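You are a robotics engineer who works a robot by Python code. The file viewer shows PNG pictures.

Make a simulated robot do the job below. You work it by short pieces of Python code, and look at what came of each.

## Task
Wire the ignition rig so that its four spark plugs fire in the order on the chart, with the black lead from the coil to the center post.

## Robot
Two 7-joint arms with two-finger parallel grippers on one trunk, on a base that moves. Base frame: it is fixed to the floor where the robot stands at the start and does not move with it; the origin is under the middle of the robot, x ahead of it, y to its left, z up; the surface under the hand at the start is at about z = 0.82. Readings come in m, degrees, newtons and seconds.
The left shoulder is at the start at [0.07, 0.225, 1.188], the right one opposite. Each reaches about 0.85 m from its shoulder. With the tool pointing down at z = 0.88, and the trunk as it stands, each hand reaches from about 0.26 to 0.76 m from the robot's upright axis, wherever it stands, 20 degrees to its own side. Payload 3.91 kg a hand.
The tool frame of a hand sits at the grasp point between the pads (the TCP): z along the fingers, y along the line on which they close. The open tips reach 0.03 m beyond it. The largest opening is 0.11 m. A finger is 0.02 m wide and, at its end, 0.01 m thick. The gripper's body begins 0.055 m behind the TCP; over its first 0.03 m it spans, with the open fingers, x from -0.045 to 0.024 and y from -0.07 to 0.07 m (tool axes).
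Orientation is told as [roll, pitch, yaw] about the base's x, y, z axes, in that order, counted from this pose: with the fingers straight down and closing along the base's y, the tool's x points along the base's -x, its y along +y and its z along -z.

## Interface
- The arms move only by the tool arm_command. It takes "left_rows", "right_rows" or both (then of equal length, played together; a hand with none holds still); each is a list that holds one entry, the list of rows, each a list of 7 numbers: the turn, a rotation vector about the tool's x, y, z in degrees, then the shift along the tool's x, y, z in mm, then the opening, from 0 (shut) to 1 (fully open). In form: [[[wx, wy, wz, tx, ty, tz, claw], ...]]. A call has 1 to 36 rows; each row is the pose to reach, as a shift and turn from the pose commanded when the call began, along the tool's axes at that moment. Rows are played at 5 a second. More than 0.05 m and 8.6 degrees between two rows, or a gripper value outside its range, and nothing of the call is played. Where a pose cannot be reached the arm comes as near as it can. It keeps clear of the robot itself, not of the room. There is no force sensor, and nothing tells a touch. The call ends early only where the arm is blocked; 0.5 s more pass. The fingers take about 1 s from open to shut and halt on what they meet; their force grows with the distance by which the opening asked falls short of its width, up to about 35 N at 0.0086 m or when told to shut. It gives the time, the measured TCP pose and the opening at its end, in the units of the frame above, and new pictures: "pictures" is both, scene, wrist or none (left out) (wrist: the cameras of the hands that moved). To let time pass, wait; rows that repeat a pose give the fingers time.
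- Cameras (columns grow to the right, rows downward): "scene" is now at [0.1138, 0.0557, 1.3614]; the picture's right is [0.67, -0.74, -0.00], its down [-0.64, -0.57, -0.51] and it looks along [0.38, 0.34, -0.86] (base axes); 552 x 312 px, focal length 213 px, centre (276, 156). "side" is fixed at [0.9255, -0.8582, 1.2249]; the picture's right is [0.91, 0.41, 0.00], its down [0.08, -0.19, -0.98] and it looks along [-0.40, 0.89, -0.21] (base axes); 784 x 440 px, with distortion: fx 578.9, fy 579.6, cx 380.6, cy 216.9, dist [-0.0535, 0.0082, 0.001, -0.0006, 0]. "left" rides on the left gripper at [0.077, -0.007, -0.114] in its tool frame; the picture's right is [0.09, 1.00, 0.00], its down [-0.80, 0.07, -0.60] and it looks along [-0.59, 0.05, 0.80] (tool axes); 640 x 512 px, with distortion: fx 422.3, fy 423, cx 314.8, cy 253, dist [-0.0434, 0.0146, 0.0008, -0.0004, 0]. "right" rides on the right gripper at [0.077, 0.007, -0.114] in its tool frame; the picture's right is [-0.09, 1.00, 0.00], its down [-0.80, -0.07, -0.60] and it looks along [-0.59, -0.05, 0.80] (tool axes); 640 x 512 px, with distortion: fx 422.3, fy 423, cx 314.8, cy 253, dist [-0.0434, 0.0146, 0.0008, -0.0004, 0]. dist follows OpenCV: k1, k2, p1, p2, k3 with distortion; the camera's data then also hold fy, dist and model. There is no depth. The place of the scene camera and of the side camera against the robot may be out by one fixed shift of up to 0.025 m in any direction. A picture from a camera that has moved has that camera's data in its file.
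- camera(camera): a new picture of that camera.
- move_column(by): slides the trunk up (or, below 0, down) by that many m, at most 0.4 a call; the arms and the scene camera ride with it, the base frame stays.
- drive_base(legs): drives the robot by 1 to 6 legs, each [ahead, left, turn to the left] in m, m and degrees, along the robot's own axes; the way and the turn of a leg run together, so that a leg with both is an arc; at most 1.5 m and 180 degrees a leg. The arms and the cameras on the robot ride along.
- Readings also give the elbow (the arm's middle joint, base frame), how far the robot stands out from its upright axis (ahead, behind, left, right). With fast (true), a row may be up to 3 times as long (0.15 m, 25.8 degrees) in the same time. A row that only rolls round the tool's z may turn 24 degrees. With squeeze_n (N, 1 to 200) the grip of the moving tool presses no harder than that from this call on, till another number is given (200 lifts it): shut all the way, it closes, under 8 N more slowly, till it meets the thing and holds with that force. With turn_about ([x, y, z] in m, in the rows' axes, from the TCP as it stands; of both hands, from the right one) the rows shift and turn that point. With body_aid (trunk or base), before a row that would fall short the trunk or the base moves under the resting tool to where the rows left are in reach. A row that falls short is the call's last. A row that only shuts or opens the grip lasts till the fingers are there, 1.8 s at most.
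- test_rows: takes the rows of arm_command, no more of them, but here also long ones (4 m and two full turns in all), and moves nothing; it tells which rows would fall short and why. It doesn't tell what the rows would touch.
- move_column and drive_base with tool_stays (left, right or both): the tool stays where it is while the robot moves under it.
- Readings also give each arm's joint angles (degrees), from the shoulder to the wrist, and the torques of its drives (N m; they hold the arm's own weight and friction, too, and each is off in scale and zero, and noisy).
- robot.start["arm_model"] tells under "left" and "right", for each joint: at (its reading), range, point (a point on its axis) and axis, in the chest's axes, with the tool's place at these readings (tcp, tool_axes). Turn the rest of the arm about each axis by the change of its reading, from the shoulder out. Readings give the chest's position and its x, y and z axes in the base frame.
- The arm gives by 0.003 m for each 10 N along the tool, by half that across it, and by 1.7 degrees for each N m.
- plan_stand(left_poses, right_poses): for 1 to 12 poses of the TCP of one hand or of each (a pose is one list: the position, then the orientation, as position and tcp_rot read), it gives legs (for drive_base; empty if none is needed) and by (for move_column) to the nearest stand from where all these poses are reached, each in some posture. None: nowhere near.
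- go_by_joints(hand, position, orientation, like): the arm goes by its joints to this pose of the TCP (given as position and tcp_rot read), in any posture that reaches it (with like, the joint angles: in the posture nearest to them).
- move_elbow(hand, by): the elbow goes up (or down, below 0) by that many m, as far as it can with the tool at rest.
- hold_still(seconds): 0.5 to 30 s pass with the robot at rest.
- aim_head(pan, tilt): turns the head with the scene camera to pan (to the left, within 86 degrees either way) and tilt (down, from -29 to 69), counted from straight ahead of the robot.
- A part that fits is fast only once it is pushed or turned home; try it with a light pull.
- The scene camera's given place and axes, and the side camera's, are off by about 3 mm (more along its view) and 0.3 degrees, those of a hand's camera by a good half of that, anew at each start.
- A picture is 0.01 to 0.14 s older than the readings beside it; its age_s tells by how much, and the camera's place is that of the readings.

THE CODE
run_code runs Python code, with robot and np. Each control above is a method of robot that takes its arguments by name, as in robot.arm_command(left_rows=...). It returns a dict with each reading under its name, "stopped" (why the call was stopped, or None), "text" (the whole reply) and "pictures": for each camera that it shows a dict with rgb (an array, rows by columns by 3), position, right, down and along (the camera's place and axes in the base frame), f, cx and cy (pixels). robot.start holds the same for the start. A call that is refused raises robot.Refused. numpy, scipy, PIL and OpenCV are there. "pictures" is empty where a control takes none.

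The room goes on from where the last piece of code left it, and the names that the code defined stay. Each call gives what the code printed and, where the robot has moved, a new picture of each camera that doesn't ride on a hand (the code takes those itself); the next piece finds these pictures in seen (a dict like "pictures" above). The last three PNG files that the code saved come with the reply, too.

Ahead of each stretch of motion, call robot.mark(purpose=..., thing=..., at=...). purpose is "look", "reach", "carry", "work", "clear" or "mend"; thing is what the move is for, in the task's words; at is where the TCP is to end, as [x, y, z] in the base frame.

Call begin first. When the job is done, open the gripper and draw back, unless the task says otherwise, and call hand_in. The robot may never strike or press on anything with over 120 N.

Request:
begin()

```text
The code runs in /workdir/runs/start0.
time: 0.0
left_position: [0.3372, 0.4049, 1.1984]
left_tcp_rot: [-0.1, 0.1, 0.0]
left_opening: 0.1099
left_joint angles: [13.2, 145.1, 1.3, 110.8, -83.8, 56.3, 107.9]
left_joint torques: [5.34, 8.68, 4.4, -6.43, -0.09, -0.13, -0.11]
left_elbow: [0.0338, 0.3945, 1.4323]
right_position: [0.3749, 0.0027, 1.0806]
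right_tcp_rot: [0.0, 0.0, 0.0]
right_opening: 0.1099
right_joint angles: [135.7, 14.2, -106.7, 111.1, -68.7, 39.4, -172.1]
right_joint torques: [11.1, 4.22, 5.57, -5.56, -0.02, -0.04, 0.02]
right_elbow: [0.2802, -0.279, 1.3967]
trunk travel left (down, up): [-0.683, 0.257]
robot x, y, heading: [0.0015, 0.0011, 0.1]
stands out: [0.421, 0.265, 0.475, 0.341]
chest position: [0.0033, 0.0031, 1.1881]
chest axes: [[1.0, 0.0, -0.0029], [0.0, 1.0, -0.0015], [0.0029, 0.0015, 1.0]]
head pan, tilt: [41.9, 59.2]
at 0 s; pictures: scene, side
```

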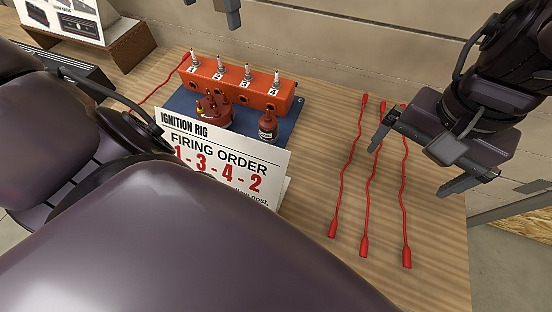

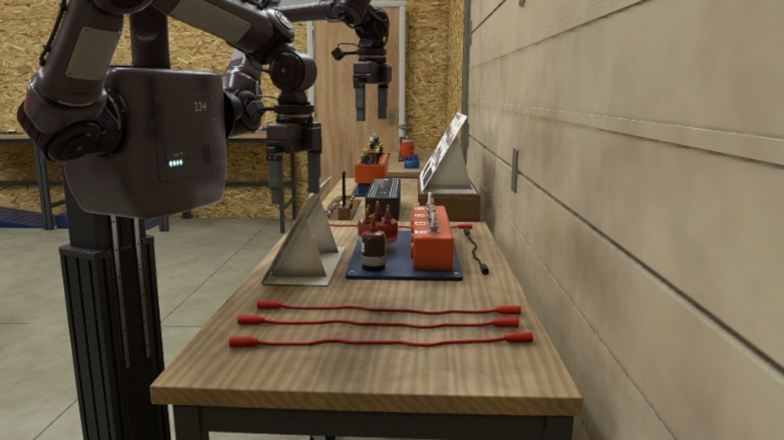

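```python
from PIL import Image
import cv2, json
def save(p,name,scale=1):
    im=Image.fromarray(p['rgb'])
    if scale!=1: im=im.resize((int(im.width*scale),int(im.height*scale)),Image.LANCZOS)
    im.save(name)
print(robot.start.keys())
print(robot.start['arm_model'])
P={}
for c in ['scene','side','left','right']:
    r=robot.camera(camera=c)
    P[c]=r['pictures'][c]
    print(c,{k:v for k,v in P[c].items() if k!='rgb'})
save(P['scene'],'scene.png',3);save(P['left'],'left.png',2);save(P['right'],'right.png',2)
print(r['text'])
```

```text
dict_keys(['stopped', 'text', 'time', 'left_position', 'left_tcp_rot', 'left_opening', 'left_joint angles', 'left_joint torques', 'left_elbow', 'right_position', 'right_tcp_rot', 'right_opening', 'right_joint angles', 'right_joint torques', 'right_elbow', 'trunk travel left (down, up)', 'robot x, y, heading', 'stands out', 'chest position', 'chest axes', 'head pan, tilt', 'pictures', 'arm_model'])
{'left': {'at': [13.2, 145.14, 1.33, 110.78, -83.84, 56.3, 107.9], 'range': [[-66.0, 170.0], [-23.0, 147.0], [-147.0, 147.0], [2.0, 144.0], [-84.0, 84.0], [-115.0, 115.0], [-172.0, 172.0]], 'point': [[0.0666, 0.1533, 0.0006], [0.0666, 0.2233, 0.0007], [0.0495, 0.2746, 0.0726], [0.0291, 0.394, 0.2453], [0.31, 0.3417, 0.2462], [0.3293, 0.4011, 0.2048], [0.3296, 0.4012, 0.1498]], 'axis': [[0.0, -1.0, -0.0015], [0.9729, -0.0003, 0.2311], [0.1897, -0.5705, -0.7991], [0.1548, 0.8211, -0.5494], [-0.1666, -0.5265, -0.8337], [-0.9516, 0.3074, -0.004], [-0.0048, -0.0018, 1.0]], 'slides': [False, False, False, False, False, False, False], 'tcp': [0.3302, 0.4015, 0.0148], 'tool_axes': [[-1.0, 0.0001, -0.0048], [0.0001, 1.0, 0.0018], [0.0048, 0.0018, -1.0]]}, 'right': {'at': [135.75, 14.17, -106.68, 111.08, -68.71, 39.41, -172.13], 'range': [[-66.0, 170.0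], [-23.0, 147.0], [-147.0, 147.0], [2.0, 144.0], [-84.0, 84.0], [-115.0, 115.0], [-172.0, 172.0]], 'point': [[0.0666, -0.1567, 0.0002], [0.0666, -0.2267, 0.0001], [0.1273, -0.2488, 0.0627], [0.2764, -0.2819, 0.2083], [0.3207, -0.0076, 0.1417], [0.3681, -0.001, 0.084], [0.3684, -0.0009, 0.029]], 'axis': [[0.0, -1.0, -0.0015], [0.7183, 0.001, -0.6958], [0.6746, -0.2458, 0.6961], [-0.6392, 0.2772, 0.7174], [0.7623, 0.1047, 0.6387], [-0.1371, 0.9906, 0.0012], [0.0049, 0.0019, -1.0]], 'slides': [False, False, False, False, False, False, False], 'tcp': [0.369, -0.0006, -0.106], 'tool_axes': [[-1.0, -0.0002, -0.0049], [-0.0002, 1.0, 0.0019], [0.0049, 0.0019, -1.0]]}}
scene {'position': array([0.1138, 0.0557, 1.3614]), 'right': array([ 0.6678, -0.7444, -0.0008]), 'down': array([-0.6407, -0.5742, -0.5098]), 'along': array([ 0.379 ,  0.341 , -0.8603]), 'f': 213.2, 'cx': 276.0, 'cy': 156.0, 'age_s': 0.111}
side {'position': array([ 0.9255, -0.8582,  1.2249]), 'right': array([0.9142, 0.4053, 0.    ]), 'down': array([ 0.0848, -0.1911, -0.9779]), 'along': array([-0.3964,  0.894 , -0.2091]), 'f': 578.9, 'cx': 380.6, 'cy': 216.9, 'fy': 579.6, 'dist': array([-0.0535,  0.0082,  0.001 , -0.0006,  0.    ]), 'model': 'radial', 'age_s': 0.094}
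left {'position': array([0.2597, 0.3987, 1.3134]), 'right': array([-0.089 ,  0.996 , -0.0016]), 'down': array([0.802 , 0.0726, 0.5929]), 'along': array([ 0.5907,  0.0515, -0.8052]), 'f': 422.3, 'cx': 314.8, 'cy': 253.0, 'fy': 423.0, 'dist': array([-0.0434,  0.0146,  0.0008, -0.0004,  0.    ]), 'model': 'radial', 'age_s': 0.101}
right {'position': array([0.2988, 0.0093, 1.195 ]), 'right': array([8.810e-02, 9.961e-01, 1.000e-04]), 'down': array([ 0.802 , -0.071 ,  0.5931]), 'along': array([ 0.5908, -0.0523, -0.8052]), 'f': 422.3, 'cx': 314.8, 'cy': 253.0, 'fy': 423.0, 'dist': array([-0.0434,  0.0146,  0.0008, -0.0004,  0.    ]), 'model': 'radial', 'age_s': 0.105}
taken
at 0 s; pictures: scene.png, left.png, right.png
```

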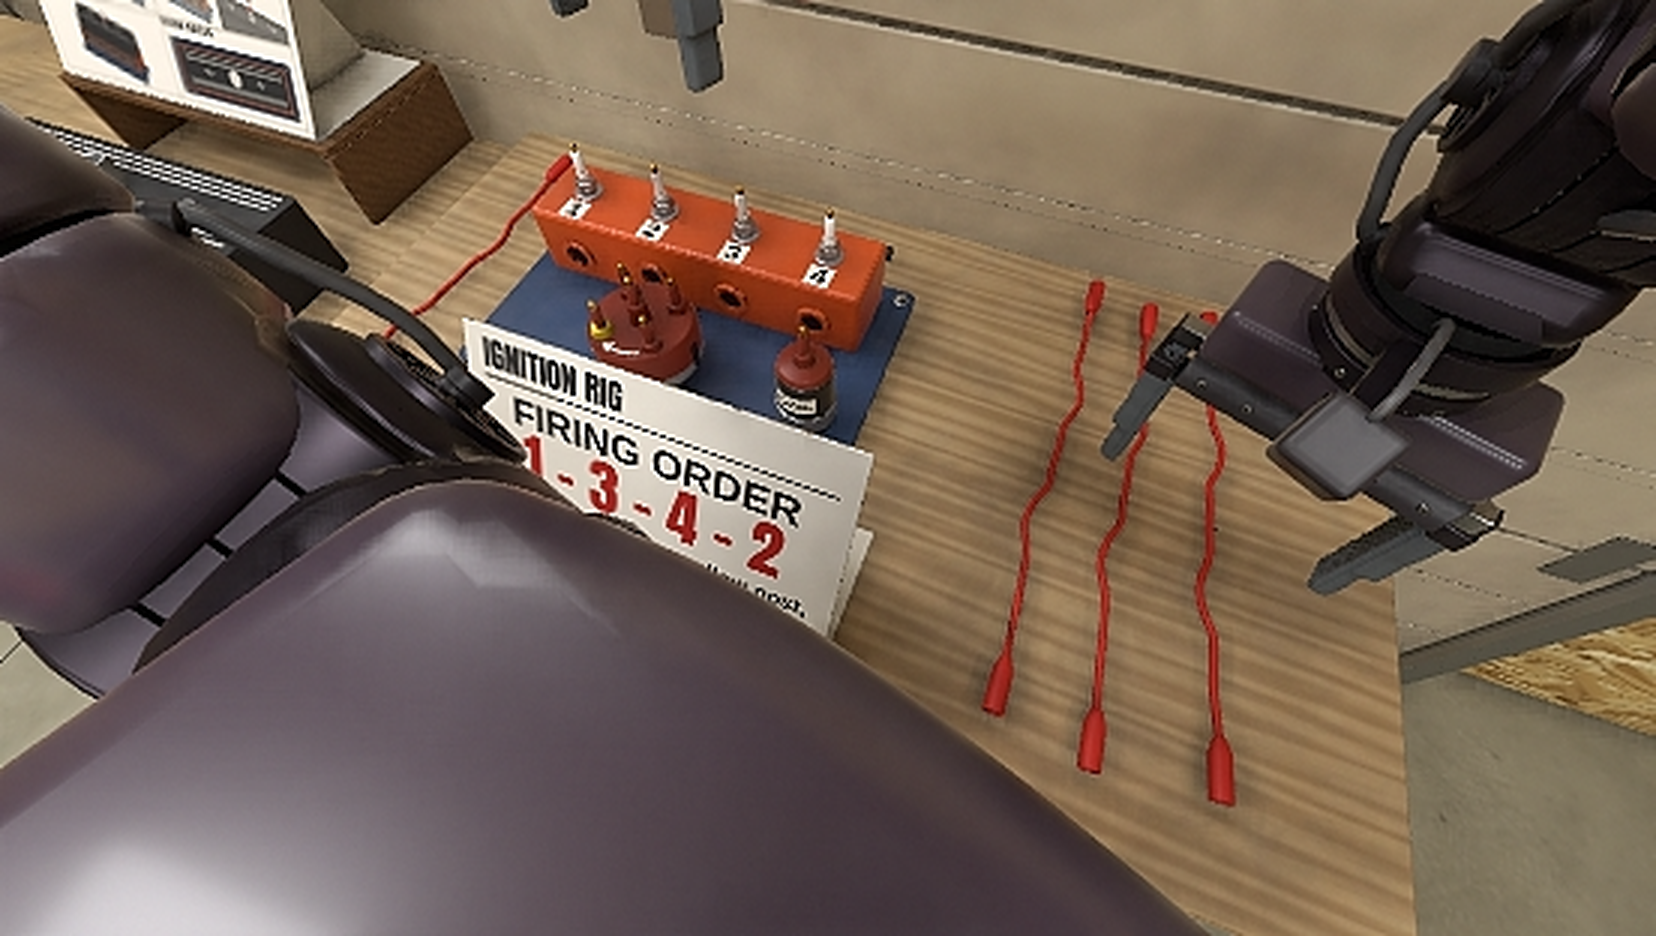

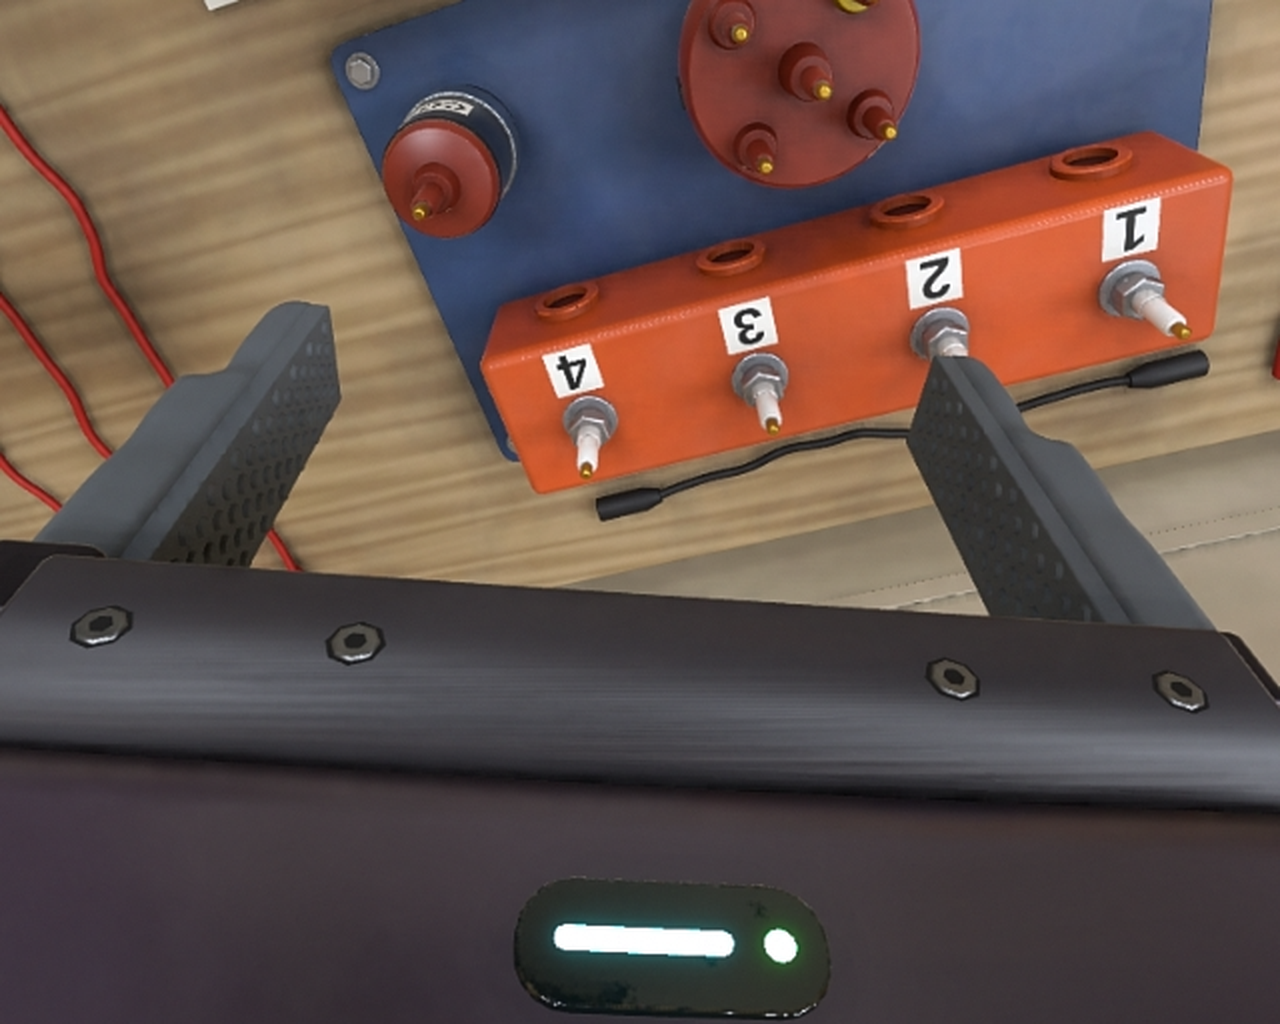

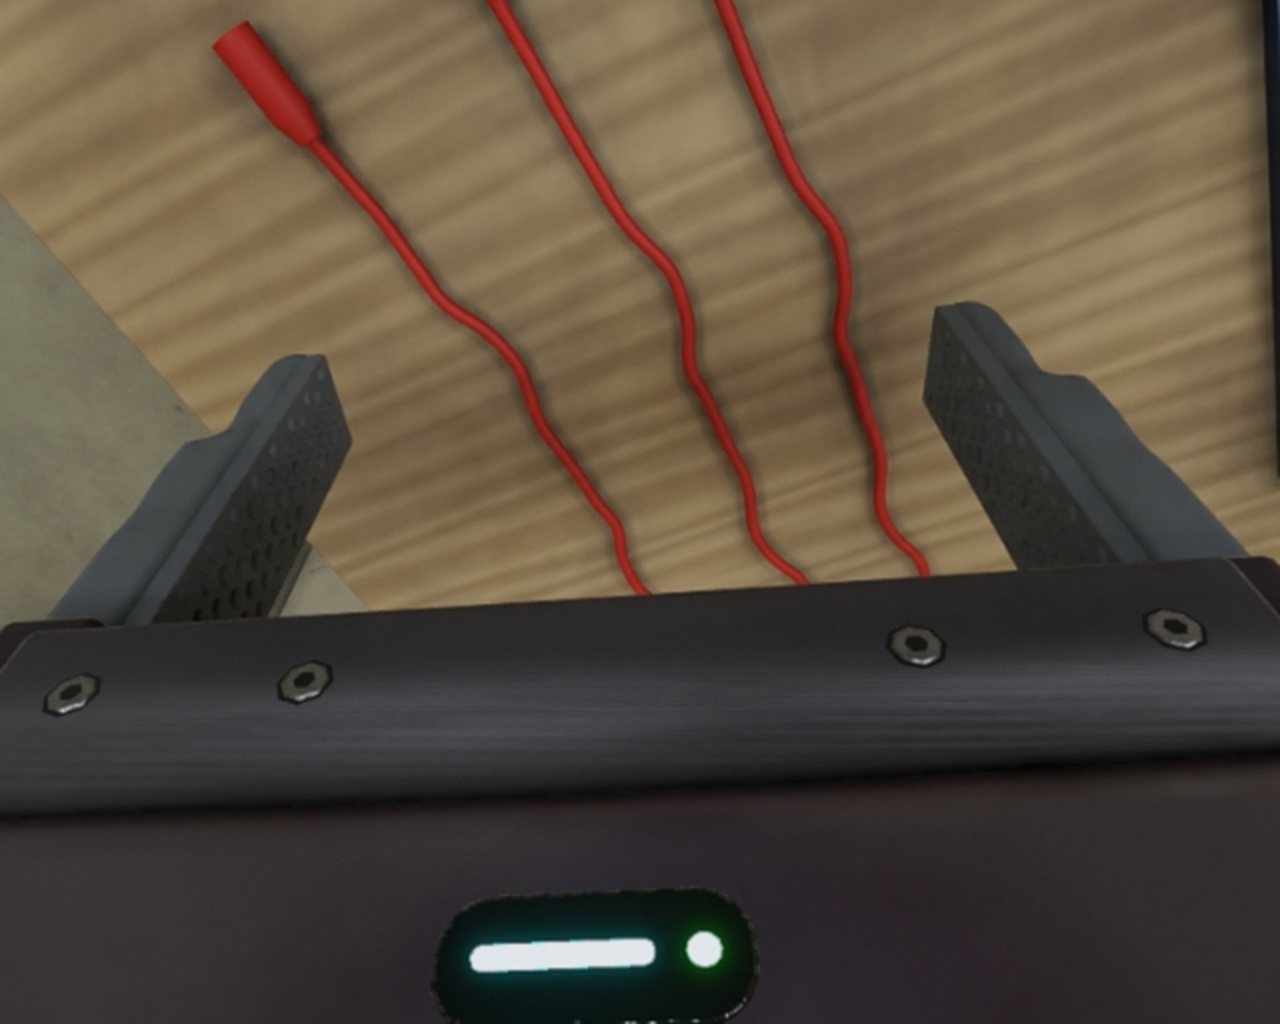

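```python
def K_of(p):
    return np.array([[p['f'],0,p['cx']],[0,p.get('fy',p['f']),p['cy']],[0,0,1.]])
def ray(p,uv):
    d=p.get('dist',None)
    if d is None: d=np.zeros(5)
    x=cv2.undistortPoints(np.array([[uv]],float),K_of(p),np.array(d,float))[0,0]
    v=p['right']*x[0]+p['down']*x[1]+p['along']
    return np.array(p['position'],float),v/np.linalg.norm(v)
def onz(p,uv,z):
    o,v=ray(p,uv); return o+v*(z-o[2])/v[2]
def proj(p,X):
    d=p.get('dist',None)
    if d is None: d=np.zeros(5)
    X=np.atleast_2d(np.array(X,float))-p['position']
    c=np.stack([X@p['right'],X@p['down'],X@p['along']],1)
    uv,_=cv2.projectPoints(c,np.zeros(3),np.zeros(3),K_of(p),np.array(d,float))
    return uv[:,0].squeeze()
def tri(obs):
    A=np.zeros((3,3));b=np.zeros(3);R=[]
    for p,uv in obs:
        o,v=ray(p,uv);M=np.eye(3)-np.outer(v,v);A+=M;b+=M@o;R.append((o,M))
    X=np.linalg.solve(A,b)
    return X,[round(float(np.linalg.norm(M@(X-o)))*1000,1) for o,M in R]
def crop(p,box,s,name,grid=None):
    from PIL import ImageDraw
    im=Image.fromarray(p['rgb']).crop(box)
    im=im.resize((im.width*s,im.height*s),Image.BICUBIC)
    if grid:
        d=ImageDraw.Draw(im)
        for u in range((box[0]//grid+1)*grid,box[2],grid):
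            x=(u-box[0]+.5)*s; d.line([(x,0),(x,8)],fill=(255,255,0)); d.text((x+2,8),str(u),fill=(255,255,0))
        for v in range((box[1]//grid+1)*grid,box[3],grid):
            y=(v-box[1]+.5)*s; d.line([(0,y),(8,y)],fill=(255,255,0)); d.text((10,y-5),str(v),fill=(255,255,0))
    im.save(name)
np.set_printoptions(precision=4,suppress=True)
crop(P['side'],(220,100,560,360),5,'a.png',20)
crop(P['scene'],(130,30,320,230),6,'b.png',10)
```

```text
at 0 s; pictures: a.png, b.png
```

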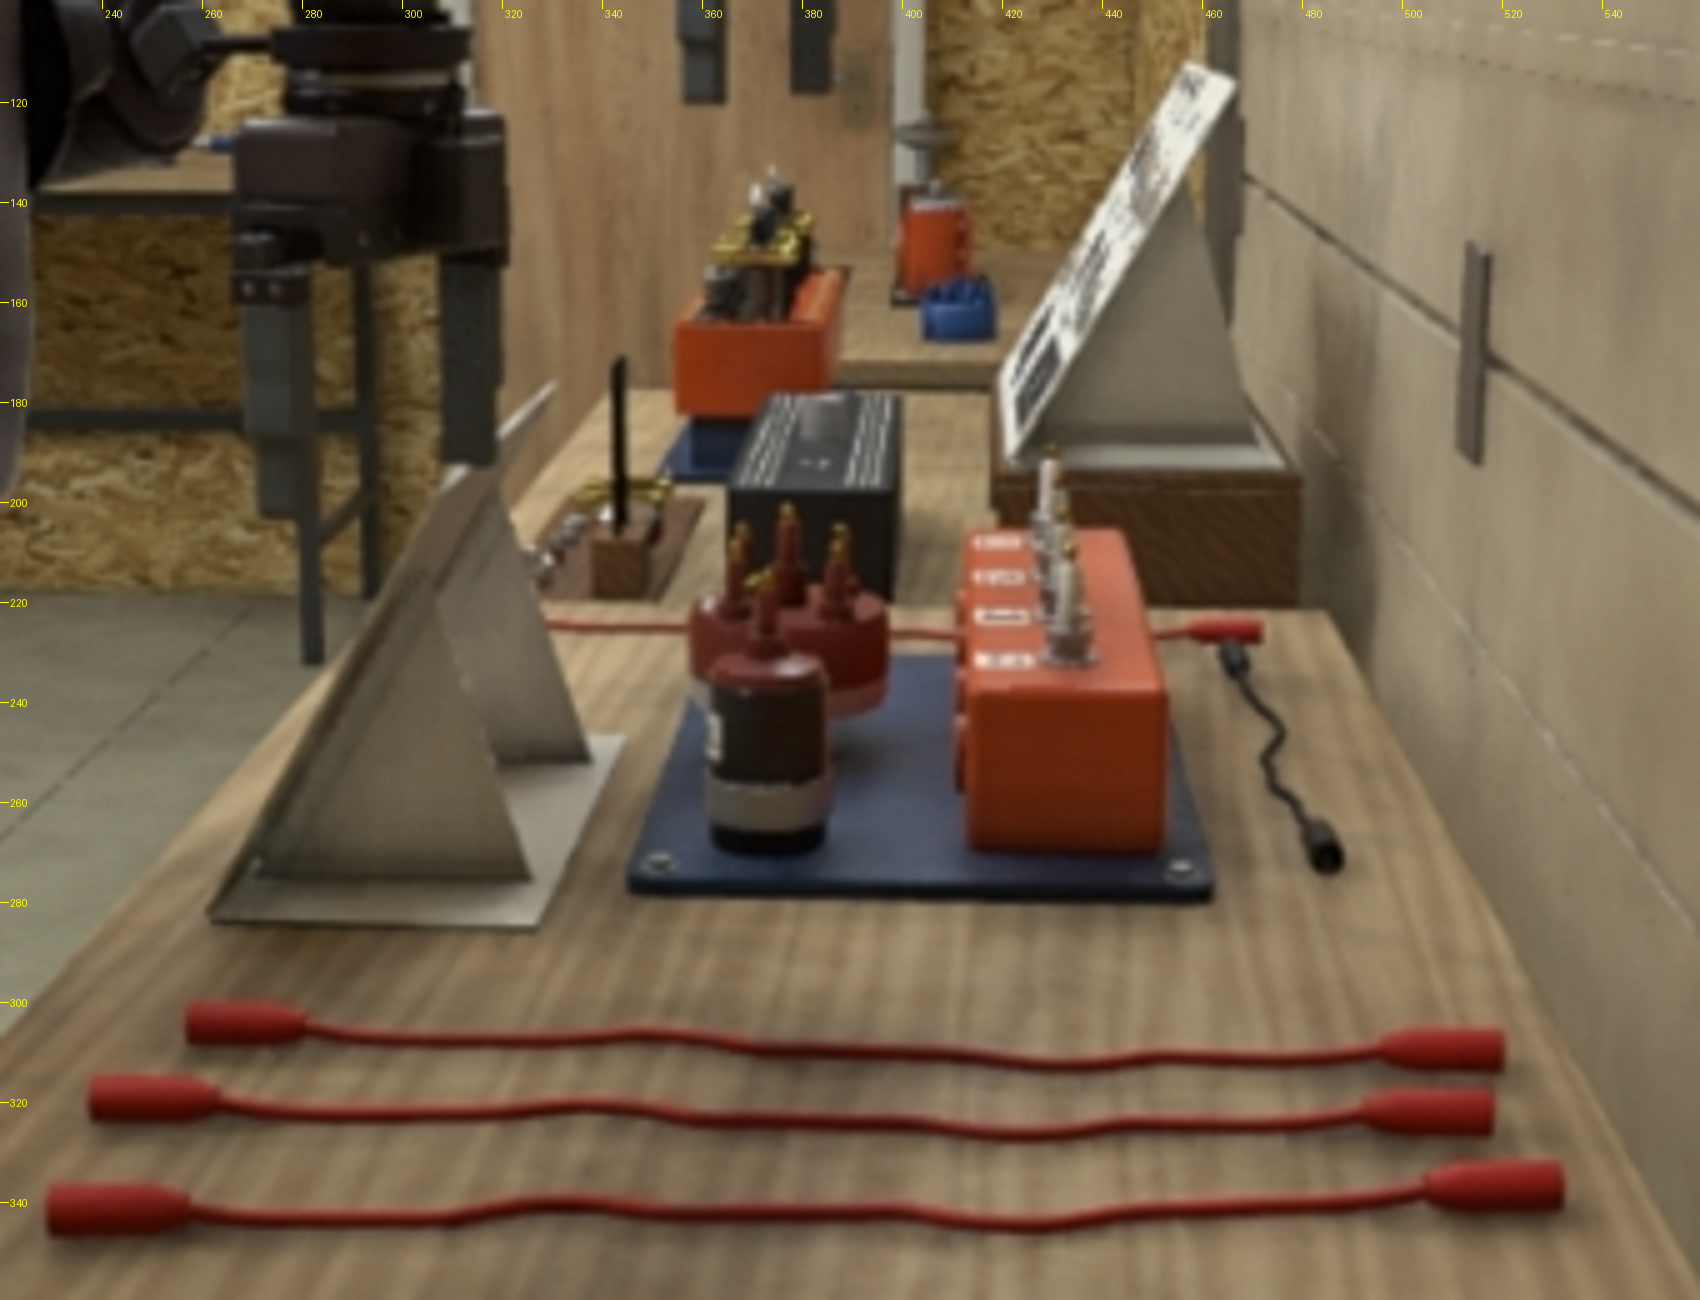

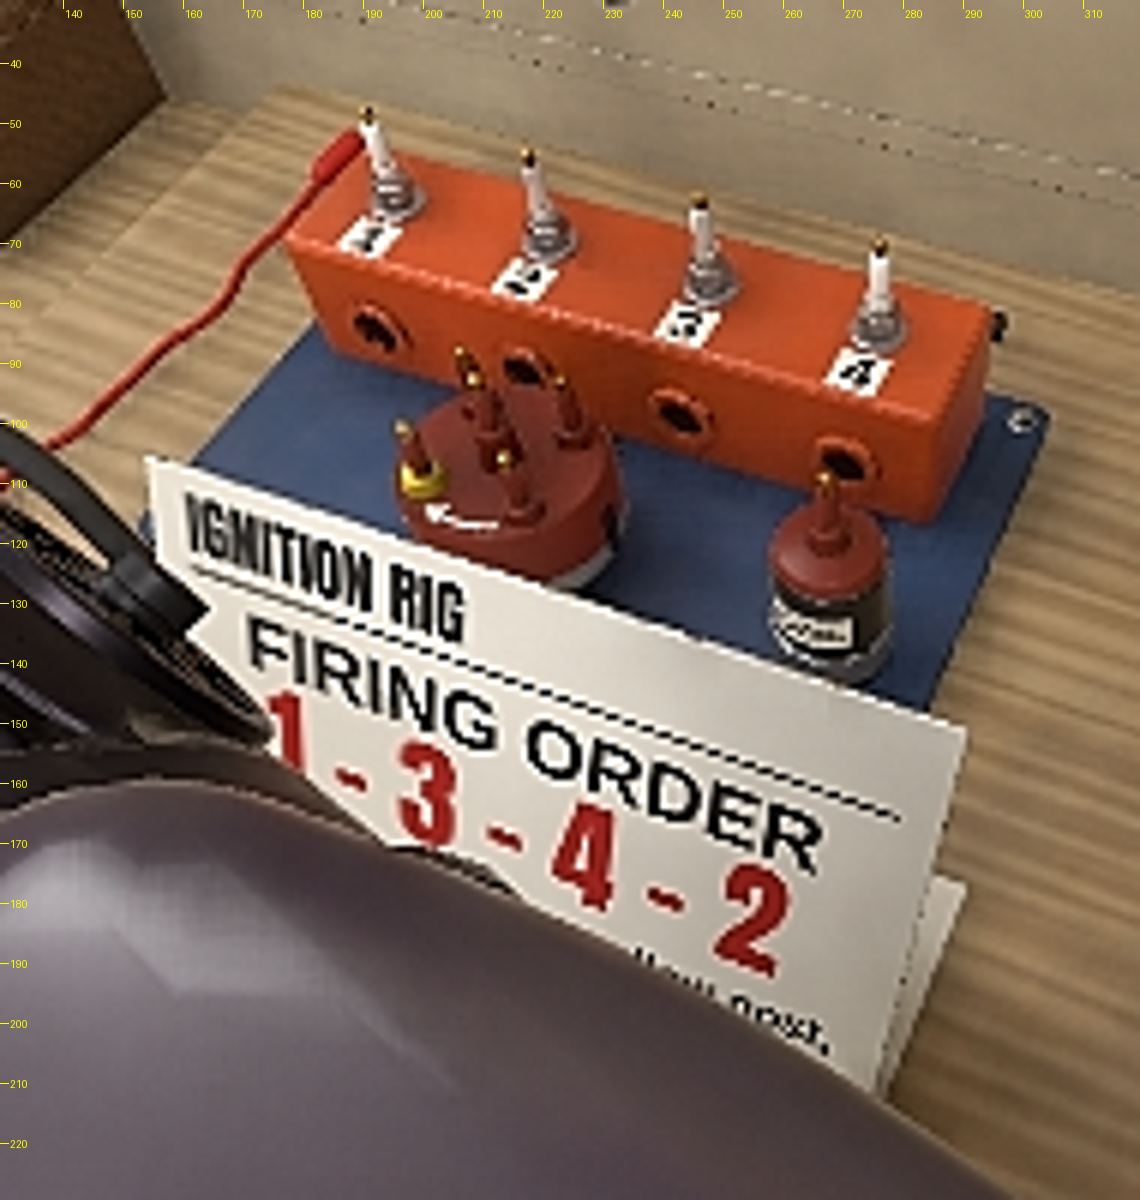

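```python
L=P['left'];S=P['scene'];D=P['side'];Rr=P['right']
def sc(x,y): return (130+x/6-.5,30+y/6-.5)
def sd(x,y): return (220+x/5-.5,100+y/5-.5)
def h2(x,y): return (x/2-.5,y/2-.5)
pts={
'p1':[(L,h2(1184,331)),(S,sc(368,111)),(D,sd(1052,447))],
'p3':[(L,h2(772,428)),(S,sc(699,198))],
'p4':[(L,h2(586,471)),(S,sc(880,244)),(D,sd(1068,545))],
'coil':[(L,h2(419,212)),(S,sc(825,479)),(D,sd(767,575))],
'cen':[(L,h2(823,90)),(S,sc(473,378)),(D,sd(787,508))],
'BR':[(L,h2(765,166)),(S,sc(559,380)),(D,sd(836,545))],
'BL':[(L,h2(890,131)),(S,sc(461,353)),(D,sd(839,527))],
'FR':[(L,h2(740,33)),(S,sc(505,458)),(D,sd(737,542))],
'FL':[(S,sc(402,428)),(D,sd(742,526))],
'bolt':[(L,h2(362,70)),(D,sd(659,860))],
'bolt2':[(S,sc(1021,418)),(D,sd(1180,866))],
}
for k,v in pts.items():
    print(k,tri(v), tri(v[:2])[0])
for nm,uv in dict(n1=(186,1021),n2=(90,1097),n3=(48,1209),f1=(1503,1050),f2=(1494,1112),f3=(1563,1186),bk=(1328,858),bk2=(1228,648),r4=(1262,630)).items():
    print(nm,onz(D,sd(*uv),0.829))
def s3(x,y): return (x/3-.5,y/3-.5)
for nm,uv in dict(n1=(993,712),n2=(1089,769),n3=(1221,802),f1=(1097,284),f2=(1150,305),r4=(568,158)).items():
    print(nm,onz(S,s3(*uv),0.829))
print(onz(Rr,h2(230,35),.829), tri([(Rr,h2(230,35)),(S,s3(1221,802)),(D,sd(48,1209))]))
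print(onz(L,h2(598,509),.829),onz(L,h2(1207,362),.829))
```

```text
p1 (array([0.3996, 0.6661, 0.9624]), [4.2, 3.6, 1.6]) [0.3923 0.6524 0.9754]
p3 (array([0.4593, 0.4826, 0.9717]), [0.8, 0.8]) [0.4593 0.4826 0.9717]
p4 (array([0.4995, 0.3996, 0.9629]), [3.6, 2.9, 2.0]) [0.4928 0.3967 0.9704]
coil (array([0.3796, 0.3224, 0.9543]), [4.5, 3.4, 3.3]) [0.3745 0.3206 0.9633]
cen (array([0.3181, 0.4819, 0.9535]), [4.2, 3.3, 2.9]) [0.3142 0.4763 0.9636]
BR (array([0.352, 0.467, 0.939]), [4.1, 3.0, 2.8]) [0.3474 0.462  0.9484]
BL (array([0.333 , 0.5164, 0.9381]), [3.6, 2.7, 2.3]) [0.3292 0.5107 0.9471]
FR (array([0.3037, 0.4481, 0.9397]), [4.9, 2.1, 4.1]) [0.2998 0.4435 0.948 ]
FL (array([0.2858, 0.5025, 0.9368]), [0.5, 0.5]) [0.2858 0.5025 0.9368]
bolt (array([0.3496, 0.2665, 0.8281]), [3.9, 3.9]) [0.3496 0.2665 0.8281]
bolt2 (array([0.5724, 0.3581, 0.8279]), [0.7, 0.7]) [0.5724 0.3581 0.8279]
n1 [0.2805 0.0075 0.829 ]
n2 [ 0.2948 -0.0706  0.829 ]
n3 [ 0.3424 -0.1548  0.829 ]
f1 [0.7508 0.182  0.829 ]
f2 [0.7593 0.1199 0.829 ]
f3 [0.7929 0.0646 0.829 ]
bk [0.6319 0.3918 0.829 ]
bk2 [0.4757 0.7779 0.829 ]
r4 [0.4816 0.833  0.829 ]
n1 [0.2688 0.0219 0.829 ]
n2 [ 0.2833 -0.0556  0.829 ]
n3 [ 0.3288 -0.1397  0.829 ]
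f1 [0.7443 0.2022 0.829 ]
f2 [0.7548 0.1401 0.829 ]
r4 [0.4776 0.8608 0.829 ]
[ 0.328  -0.1488  0.829 ] (array([ 0.331 , -0.1454,  0.8237]), [5.9, 3.6, 2.9])
[0.6189 0.4067 0.829 ] [0.4663 0.7883 0.829 ]
at 0 s; pictures: none, as the robot has not moved
```

```python
from scipy.optimize import least_squares
from scipy.spatial.transform import Rotation as Rot
def shifted(p,s):
    q=dict(p);q['position']=np.array(p['position'])+s;return q
obs={k:list(v) for k,v in pts.items()}
obs['n3']=[(Rr,h2(230,35)),(S,s3(1221,802)),(D,sd(48,1209))]
obs['n3t']=[(Rr,h2(311,141)),(S,s3(1218,737)),(D,sd(189,1211))]
obs['bk']=[(L,h2(598,509)),(D,sd(1328,858))]
def res(s):
    out=[]
    for k,v in obs.items():
        vv=[(shifted(p,s) if (p is S or p is D) else p,uv) for p,uv in v]
        X,_=tri(vv)
        for p,uv in vv: out+=list(proj(p,X)-uv)
    return np.array(out)
sol=least_squares(res,np.zeros(3));SH=sol.x;print(SH,np.abs(sol.fun).mean())
S0=shifted(S,SH);D0=shifted(D,SH)
W={}
for k,v in obs.items():
    vv=[(shifted(p,SH) if (p is S or p is D) else p,uv) for p,uv in v]
    W[k],e=tri(vv);print(k,W[k],e)
dd=W['p1']-W['p4'];th=np.arctan2(-dd[0],dd[1]);print(np.degrees(th))
RB=Rot.from_euler('z',th).as_matrix()
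def B(X): return RB.T@np.array(X)
for k in W: print(k,B(W[k]))
more={
'chartTR':[(S0,sc(966,730)),(D0,sd(428,572))],
'chartTL':[(S0,sc(146,457)),(D0,sd(556,382))],
'chartfootBR':[(S0,sc(968,885)),(D0,sd(538,925))],
'n1':[(S0,s3(993,712)),(D0,sd(186,1021))],
'n2':[(S0,s3(1089,769)),(D0,sd(90,1097))],
'f1':[(S0,s3(1097,284)),(D0,sd(1503,1050))],
'f2':[(S0,s3(1150,305)),(D0,sd(1494,1112))],
'blockTFR':[(S0,sc(935,412)),(D0,sd(970,690)),(L,h2(485,362))],
'blockTBR':[(S0,sc(990,310)),(D0,sd(1165,690)),(L,h2(538,492))],
'blockTFL':[(S0,sc(285,235)),(D0,sd(968,532)),(L,h2(1231,172))],
'benchBL':[(S0,sc(285,85)),(D0,sd(1325,610))],
}
for k,v in more.items():
    X,e=tri(v);print(k,B(X),e)
for k,uv in dict(FR=(150,387),BR=(583,399),wallfoot=(630,440)).items(): print(k,B(onz(D0,uv,0.82)))
print('bk',B(onz(L,h2(598,509),.83)),B(onz(L,h2(660,496),.83)),B(onz(L,h2(1130,379),.83)),B(onz(L,h2(1207,362),.83)))
# fingertips check
for h,pp in (('left',robot.start['left_position']),('right',robot.start['right_position'])):
    for s in (1,-1):
        X=np.array(pp)+[0,s*0.06,-0.03];print(h,s,proj(D0,X),proj(S0,X))
```

```text
[-0.0047 -0.0081  0.0024] 0.2560375590292018
p1 [0.3959 0.661  0.965 ] [1.2, 2.2, 1.2]
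p3 [0.4627 0.4842 0.9653] [0.5, 0.5]
p4 [0.4961 0.3961 0.9643] [0.9, 1.4, 1.0]
coil [0.3766 0.3189 0.9548] [0.3, 0.8, 1.0]
cen [0.3148 0.4786 0.9546] [0.1, 1.1, 1.2]
BR [0.3487 0.4636 0.9401] [0.2, 0.5, 0.7]
BL [0.3297 0.5129 0.9395] [0.5, 0.7, 1.2]
FR [0.3004 0.4449 0.9405] [0.6, 0.3, 0.7]
FL [0.2811 0.4944 0.9392] [0.5, 0.5]
bolt [0.3459 0.265  0.829 ] [0.0, 0.0]
bolt2 [0.5677 0.35   0.8303] [0.7, 0.7]
n3 [ 0.3276 -0.1506  0.8243] [0.7, 0.7, 0.2]
n3t [ 0.3698 -0.1303  0.8233] [1.1, 1.1, 0.1]
bk [0.622  0.4066 0.8244] [0.3, 0.3]
20.725935289367154
p1 [0.6042 0.4781 0.965 ]
p3 [0.6042 0.2891 0.9653]
p4 [0.6042 0.1949 0.9643]
coil [0.4651 0.165  0.9548]
cen [0.4638 0.3362 0.9546]
BR [0.4902 0.3102 0.9401]
BL [0.4898 0.363  0.9395]
FR [0.4384 0.3098 0.9405]
FL [0.4379 0.3629 0.9392]
bolt [0.4173 0.1254 0.829 ]
bolt2 [0.6548 0.1265 0.8303]
n3 [ 0.2531 -0.2568  0.8243]
n3t [ 0.2997 -0.2527  0.8233]
bk [0.7256 0.1602 0.8244]
chartTR [0.3374 0.0593 0.9831] [12.2, 12.2]
chartTL [0.3369 0.3833 1.0118] [0.1, 0.1]
chartfootBR [0.371  0.0594 0.8192] [0.1, 0.1]
n1 [ 0.2532 -0.0817  0.8252] [0.2, 0.2]
n2 [ 0.2389 -0.1603  0.825 ] [0.6, 0.6]
f1 [ 0.7646 -0.0812  0.8253] [2.0, 2.0]
f2 [ 0.7507 -0.1434  0.8258] [2.7, 2.7]
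blockTFR [0.5605 0.1497 0.9072] [4.6, 3.2, 1.8]
blockTBR [0.6474 0.1493 0.9062] [0.7, 0.4, 0.5]
blockTFL [0.5591 0.5239 0.9083] [3.5, 3.2, 0.5]
benchBL [0.792  0.7265 0.8178] [0.7, 0.7]
FR [ 0.1848 -0.4083  0.82  ]
BR [ 0.7918 -0.4073  0.82  ]
wallfoot [ 0.8217 -0.5035  0.82  ]
bk [0.7221 0.1616 0.83  ] [0.7229 0.2069 0.83  ] [0.7142 0.5238 0.83  ] [0.7144 0.5717 0.83  ]
left 1 [383.0234 117.5531] [191.0573   2.2789]
left -1 [362.0338 119.512 ] [234.7958  25.8776]
right 1 [315.2112 189.6509] [370.5974 145.0319]
right -1 [279.2915 200.279 ] [439.1178 187.6156]
at 0 s; pictures: none, as the robot has not moved
```

```python
import time
R0=np.diag([-1.,1,-1])
def Rtool(rpy): return Rot.from_euler('xyz',rpy,degrees=True).as_matrix()@R0
def rpy_of(R): return Rot.from_matrix(R@R0.T).as_euler('xyz',degrees=True)
from PIL import ImageDraw
def overlay(p,box,s,name,lines=(),points=()):
    im=Image.fromarray(p['rgb']).crop(box);im=im.resize((im.width*s,im.height*s),Image.BICUBIC);d=ImageDraw.Draw(im)
    f=lambda X:tuple((proj(p,X)-box[:2]+.5)*s)
    for a,b in lines: d.line([f(a),f(b)],fill=(0,255,0))
    for X in points:
        x,y=f(X);d.ellipse([x-3,y-3,x+3,y+3],outline=(0,255,255))
    im.save(name)
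def boxl(p,R,lo,hi):
    c=[[ (lo,hi)[i>>k&1][k] for k in range(3)] for i in range(8)]
    return [(p+R@np.array(c[i]),p+R@np.array(c[i^(1<<k)])) for i in range(8) for k in range(3) if not i>>k&1]
def handlines(p,R):
    return boxl(p,R,(-.045,-.07,-.085),(.024,.07,-.055))+boxl(p,R,(-.01,.055,-.055),(.01,.065,.03))+boxl(p,R,(-.01,-.065,-.055),(.01,-.055,.03))
pl=np.array(robot.start['left_position']);Rl=Rtool(robot.start['left_tcp_rot'])
pr=np.array(robot.start['right_position']);Rr_=Rtool(robot.start['right_tcp_rot'])
overlay(D0,(200,0,410,215),6,'a.png',handlines(pl,Rl)+handlines(pr,Rr_),[L['position'],Rr['position']])
overlay(S0,(350,0,552,210),6,'b.png',handlines(pr,Rr_),[Rr['position']])
crop(Rr,(80,0,200,100),8,'c.png',10)
```

```text
at 0 s; pictures: a.png, b.png, c.png
```

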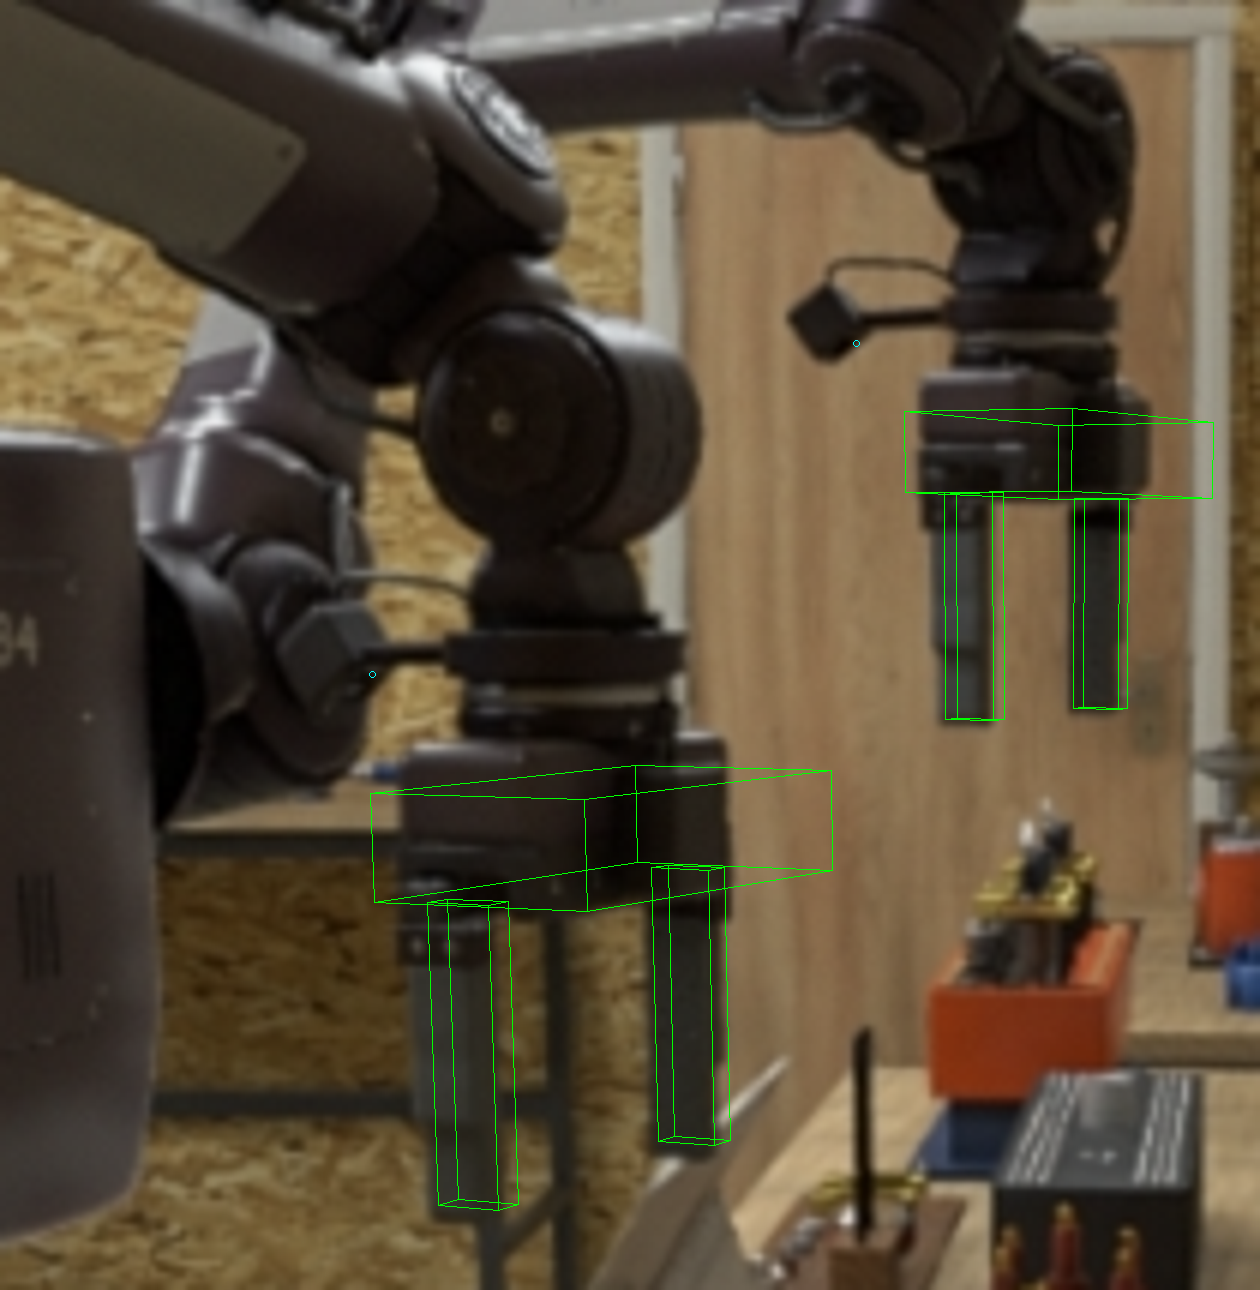

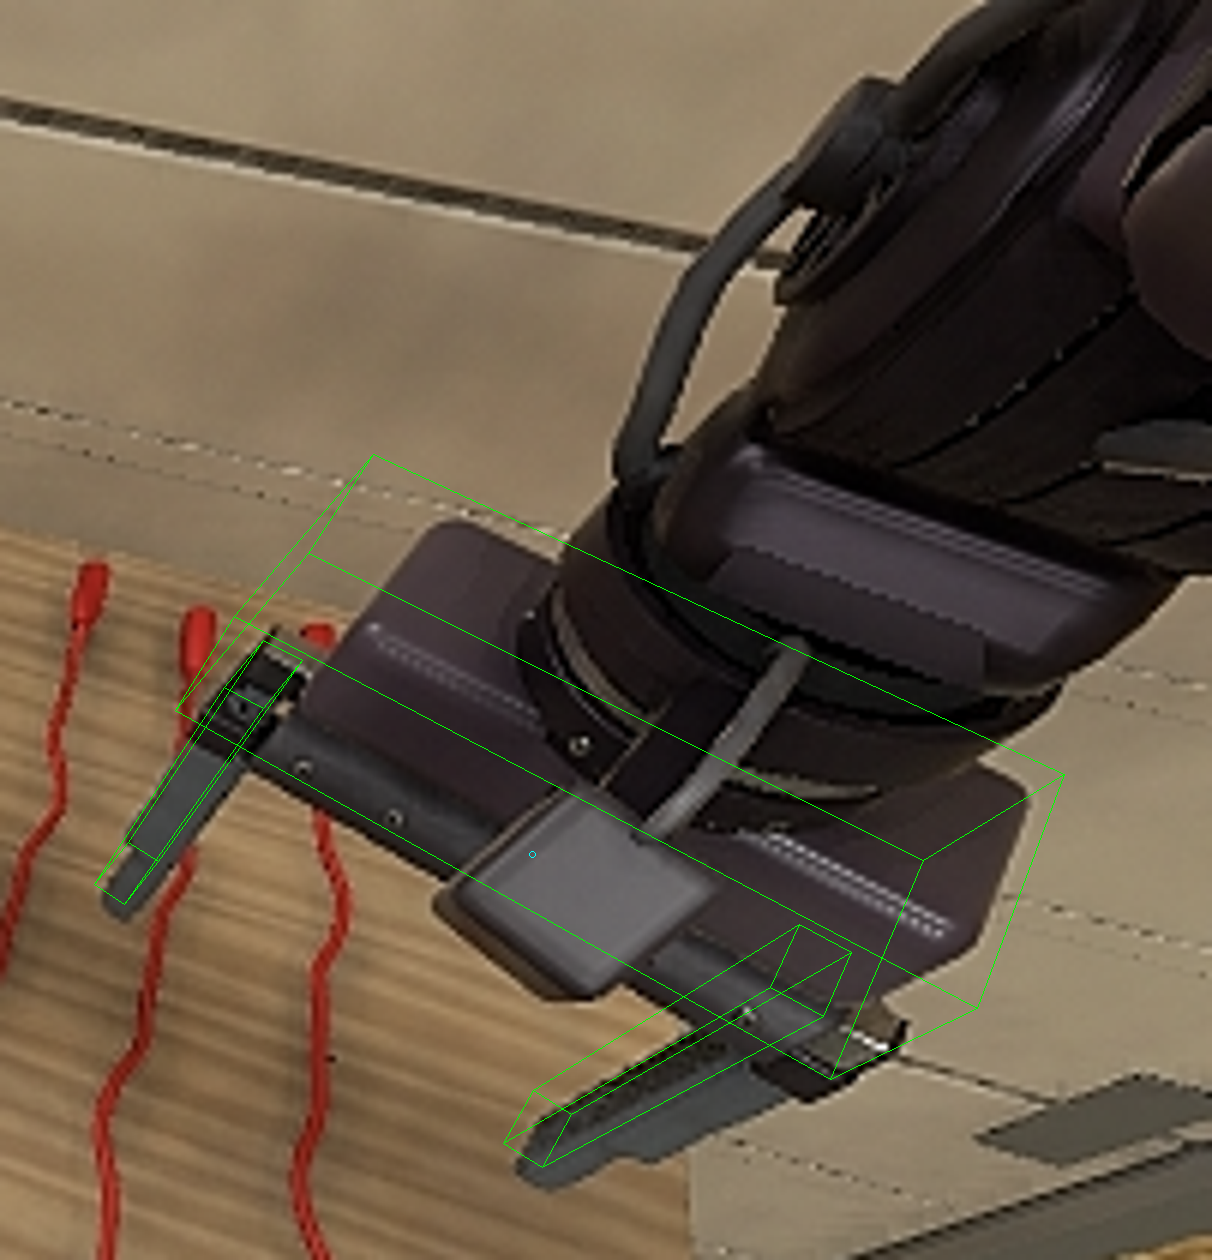

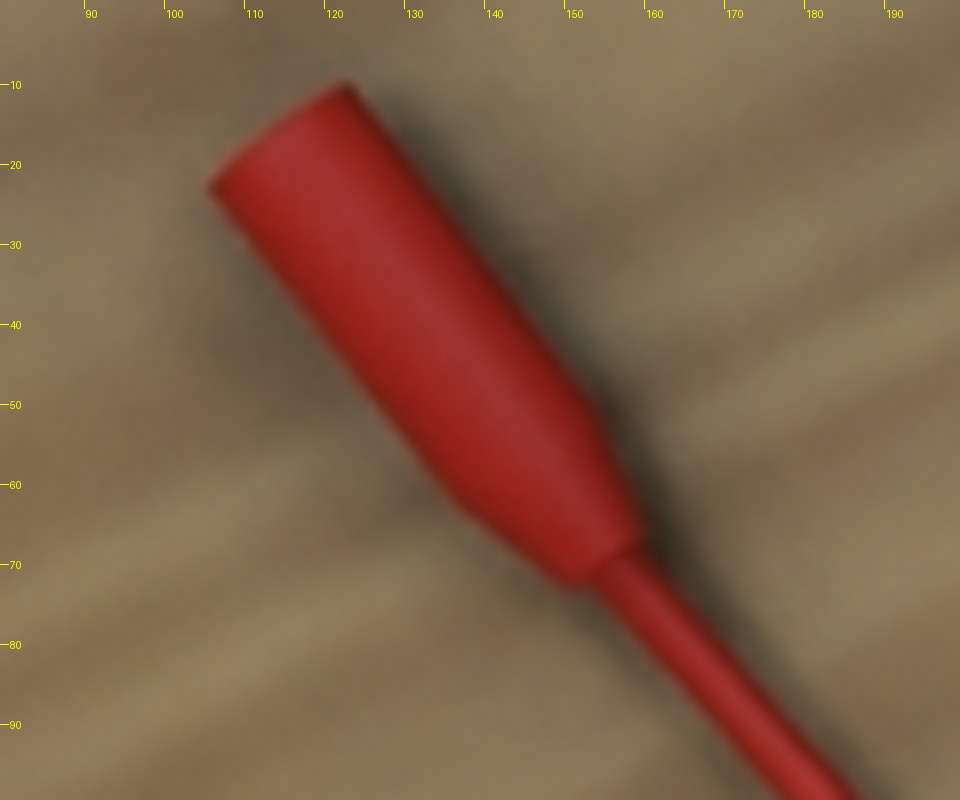

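```python
def c8(x,y): return (80+x/8-.5,y/8-.5)
q=[onz(Rr,c8(*uv),0.8245) for uv in [(207,187),(347,82),(460,507),(598,405),(572,592),(647,538)]]
print('dia',np.linalg.norm(q[0]-q[1]),np.linalg.norm(q[2]-q[3]),np.linalg.norm(q[4]-q[5]),'cyl',np.linalg.norm((q[0]+q[1]-q[2]-q[3])/2),'len',np.linalg.norm((q[0]+q[1]-q[4]-q[5])/2))
AM=robot.start['arm_model']
def rod(a,t):
    Kx=np.array([[0,-a[2],a[1]],[a[2],0,-a[0]],[-a[1],a[0],0]]);return np.eye(3)+np.sin(t)*Kx+(1-np.cos(t))*Kx@Kx
class Arm:
    def __init__(s,h):
        m=AM[h];s.h=h;s.q0=np.radians(m['at']);s.rng=np.radians(m['range']);s.pt=np.array(m['point']);s.ax=np.array(m['axis']);s.ax/=np.linalg.norm(s.ax,axis=1)[:,None]
        s.tcp=np.array(m['tcp']);s.R=Rot.from_matrix(np.array(m['tool_axes']).T).as_matrix()
    def fk(s,q):
        R=np.eye(3);t=np.zeros(3);P=[];A=[]
        for i in range(7):
            P.append(R@s.pt[i]+t);A.append(R@s.ax[i])
            Ri=rod(s.ax[i],q[i]-s.q0[i]);t=t+R@(s.pt[i]-Ri@s.pt[i]);R=R@Ri
        return R@s.tcp+t,R@s.R,np.array(P),np.array(A)
    def ik(s,p,R,q,it=60,center=0.05):
        q=np.array(q,float);mid=s.rng.mean(1);half=(s.rng[:,1]-s.rng[:,0])/2
        for k in range(it):
            pp,RR,P,A=s.fk(q);e=np.r_[p-pp,0.25*Rot.from_matrix(R@RR.T).as_rotvec()]
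            J=np.vstack([np.cross(A,pp-P).T,0.25*A.T])
            Ji=J.T@np.linalg.inv(J@J.T+1e-4*np.eye(6))
            g=-((q-mid)/half)**5*(center if k<it-8 else 0)
            dq=Ji@e+(np.eye(7)-Ji@J)@g
            n=np.abs(dq).max()
            if n>.3:dq*=.3/n
            q=np.clip(q+dq,s.rng[:,0],s.rng[:,1])
            if n<1e-4: break
        pp,RR,P,A=s.fk(q)
        return q,np.linalg.norm(np.r_[p-pp,0.25*Rot.from_matrix(R@RR.T).as_rotvec()])
    def margin(s,q): return np.degrees(np.minimum(q-s.rng[:,0],s.rng[:,1]-q))
ARM={h:Arm(h) for h in ('left','right')}
for h in ARM:
    a=ARM[h];p,R,Pp,A=a.fk(a.q0);print(np.linalg.norm(np.diff(np.vstack([Pp,p]),axis=0),axis=1))
    p,R,Pp,A=a.fk(np.zeros(7));print(p,R,Pp,A)
r=robot.test_rows(right_rows=[[[0,0,0,-100,0,50,1]]]);print(r)
```

```text
dia 0.018578704970421436 0.01908976821513343 0.010453487925258312 cyl 0.03484096647651218 len 0.047157621606531475
[0.07   0.09   0.2109 0.2857 0.0749 0.055  0.135 ]
[ 0.0689  0.2245 -0.8492] [[-1.     -0.0003  0.0027]
 [-0.0002  1.      0.0014]
 [-0.0027  0.0014 -1.    ]] [[ 0.0666  0.1533  0.0006]
 [ 0.0666  0.2233  0.0007]
 [ 0.0668  0.2235 -0.0893]
 [ 0.0874  0.2238 -0.2992]
 [ 0.0682  0.2241 -0.5843]
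 [ 0.0684  0.2241 -0.6592]
 [ 0.0686  0.2243 -0.7142]] [[ 0.     -1.     -0.0015]
 [ 1.      0.      0.0028]
 [-0.0028 -0.0014  1.    ]
 [ 0.0002 -1.     -0.0014]
 [ 1.      0.0003  0.0027]
 [ 0.0003 -1.     -0.0014]
 [-0.0027 -0.0014  1.    ]]
[0.07   0.09   0.211  0.2857 0.075  0.055  0.135 ]
[ 0.0689 -0.2252 -0.8499] [[-1.      0.      0.0027]
 [ 0.      1.      0.0016]
 [-0.0027  0.0016 -1.    ]] [[ 0.0666 -0.1567  0.0002]
 [ 0.0666 -0.2267  0.0001]
 [ 0.0668 -0.2266 -0.0899]
 [ 0.0874 -0.2262 -0.2999]
 [ 0.0683 -0.2257 -0.585 ]
 [ 0.0685 -0.2255 -0.6599]
 [ 0.0686 -0.2254 -0.7149]] [[ 0.     -1.     -0.0015]
 [-1.     -0.     -0.0028]
 [ 0.0028  0.0016 -1.    ]
 [-0.     -1.     -0.0016]
 [-1.      0.0001 -0.0028]
 [-0.     -1.     -0.0016]
 [ 0.0027  0.0016 -1.    ]]
{'stopped': None, 'text': 'every row is in reach', 'every row is in reach': '', 'pictures': {}}
at 0 s; pictures: scene, side
```

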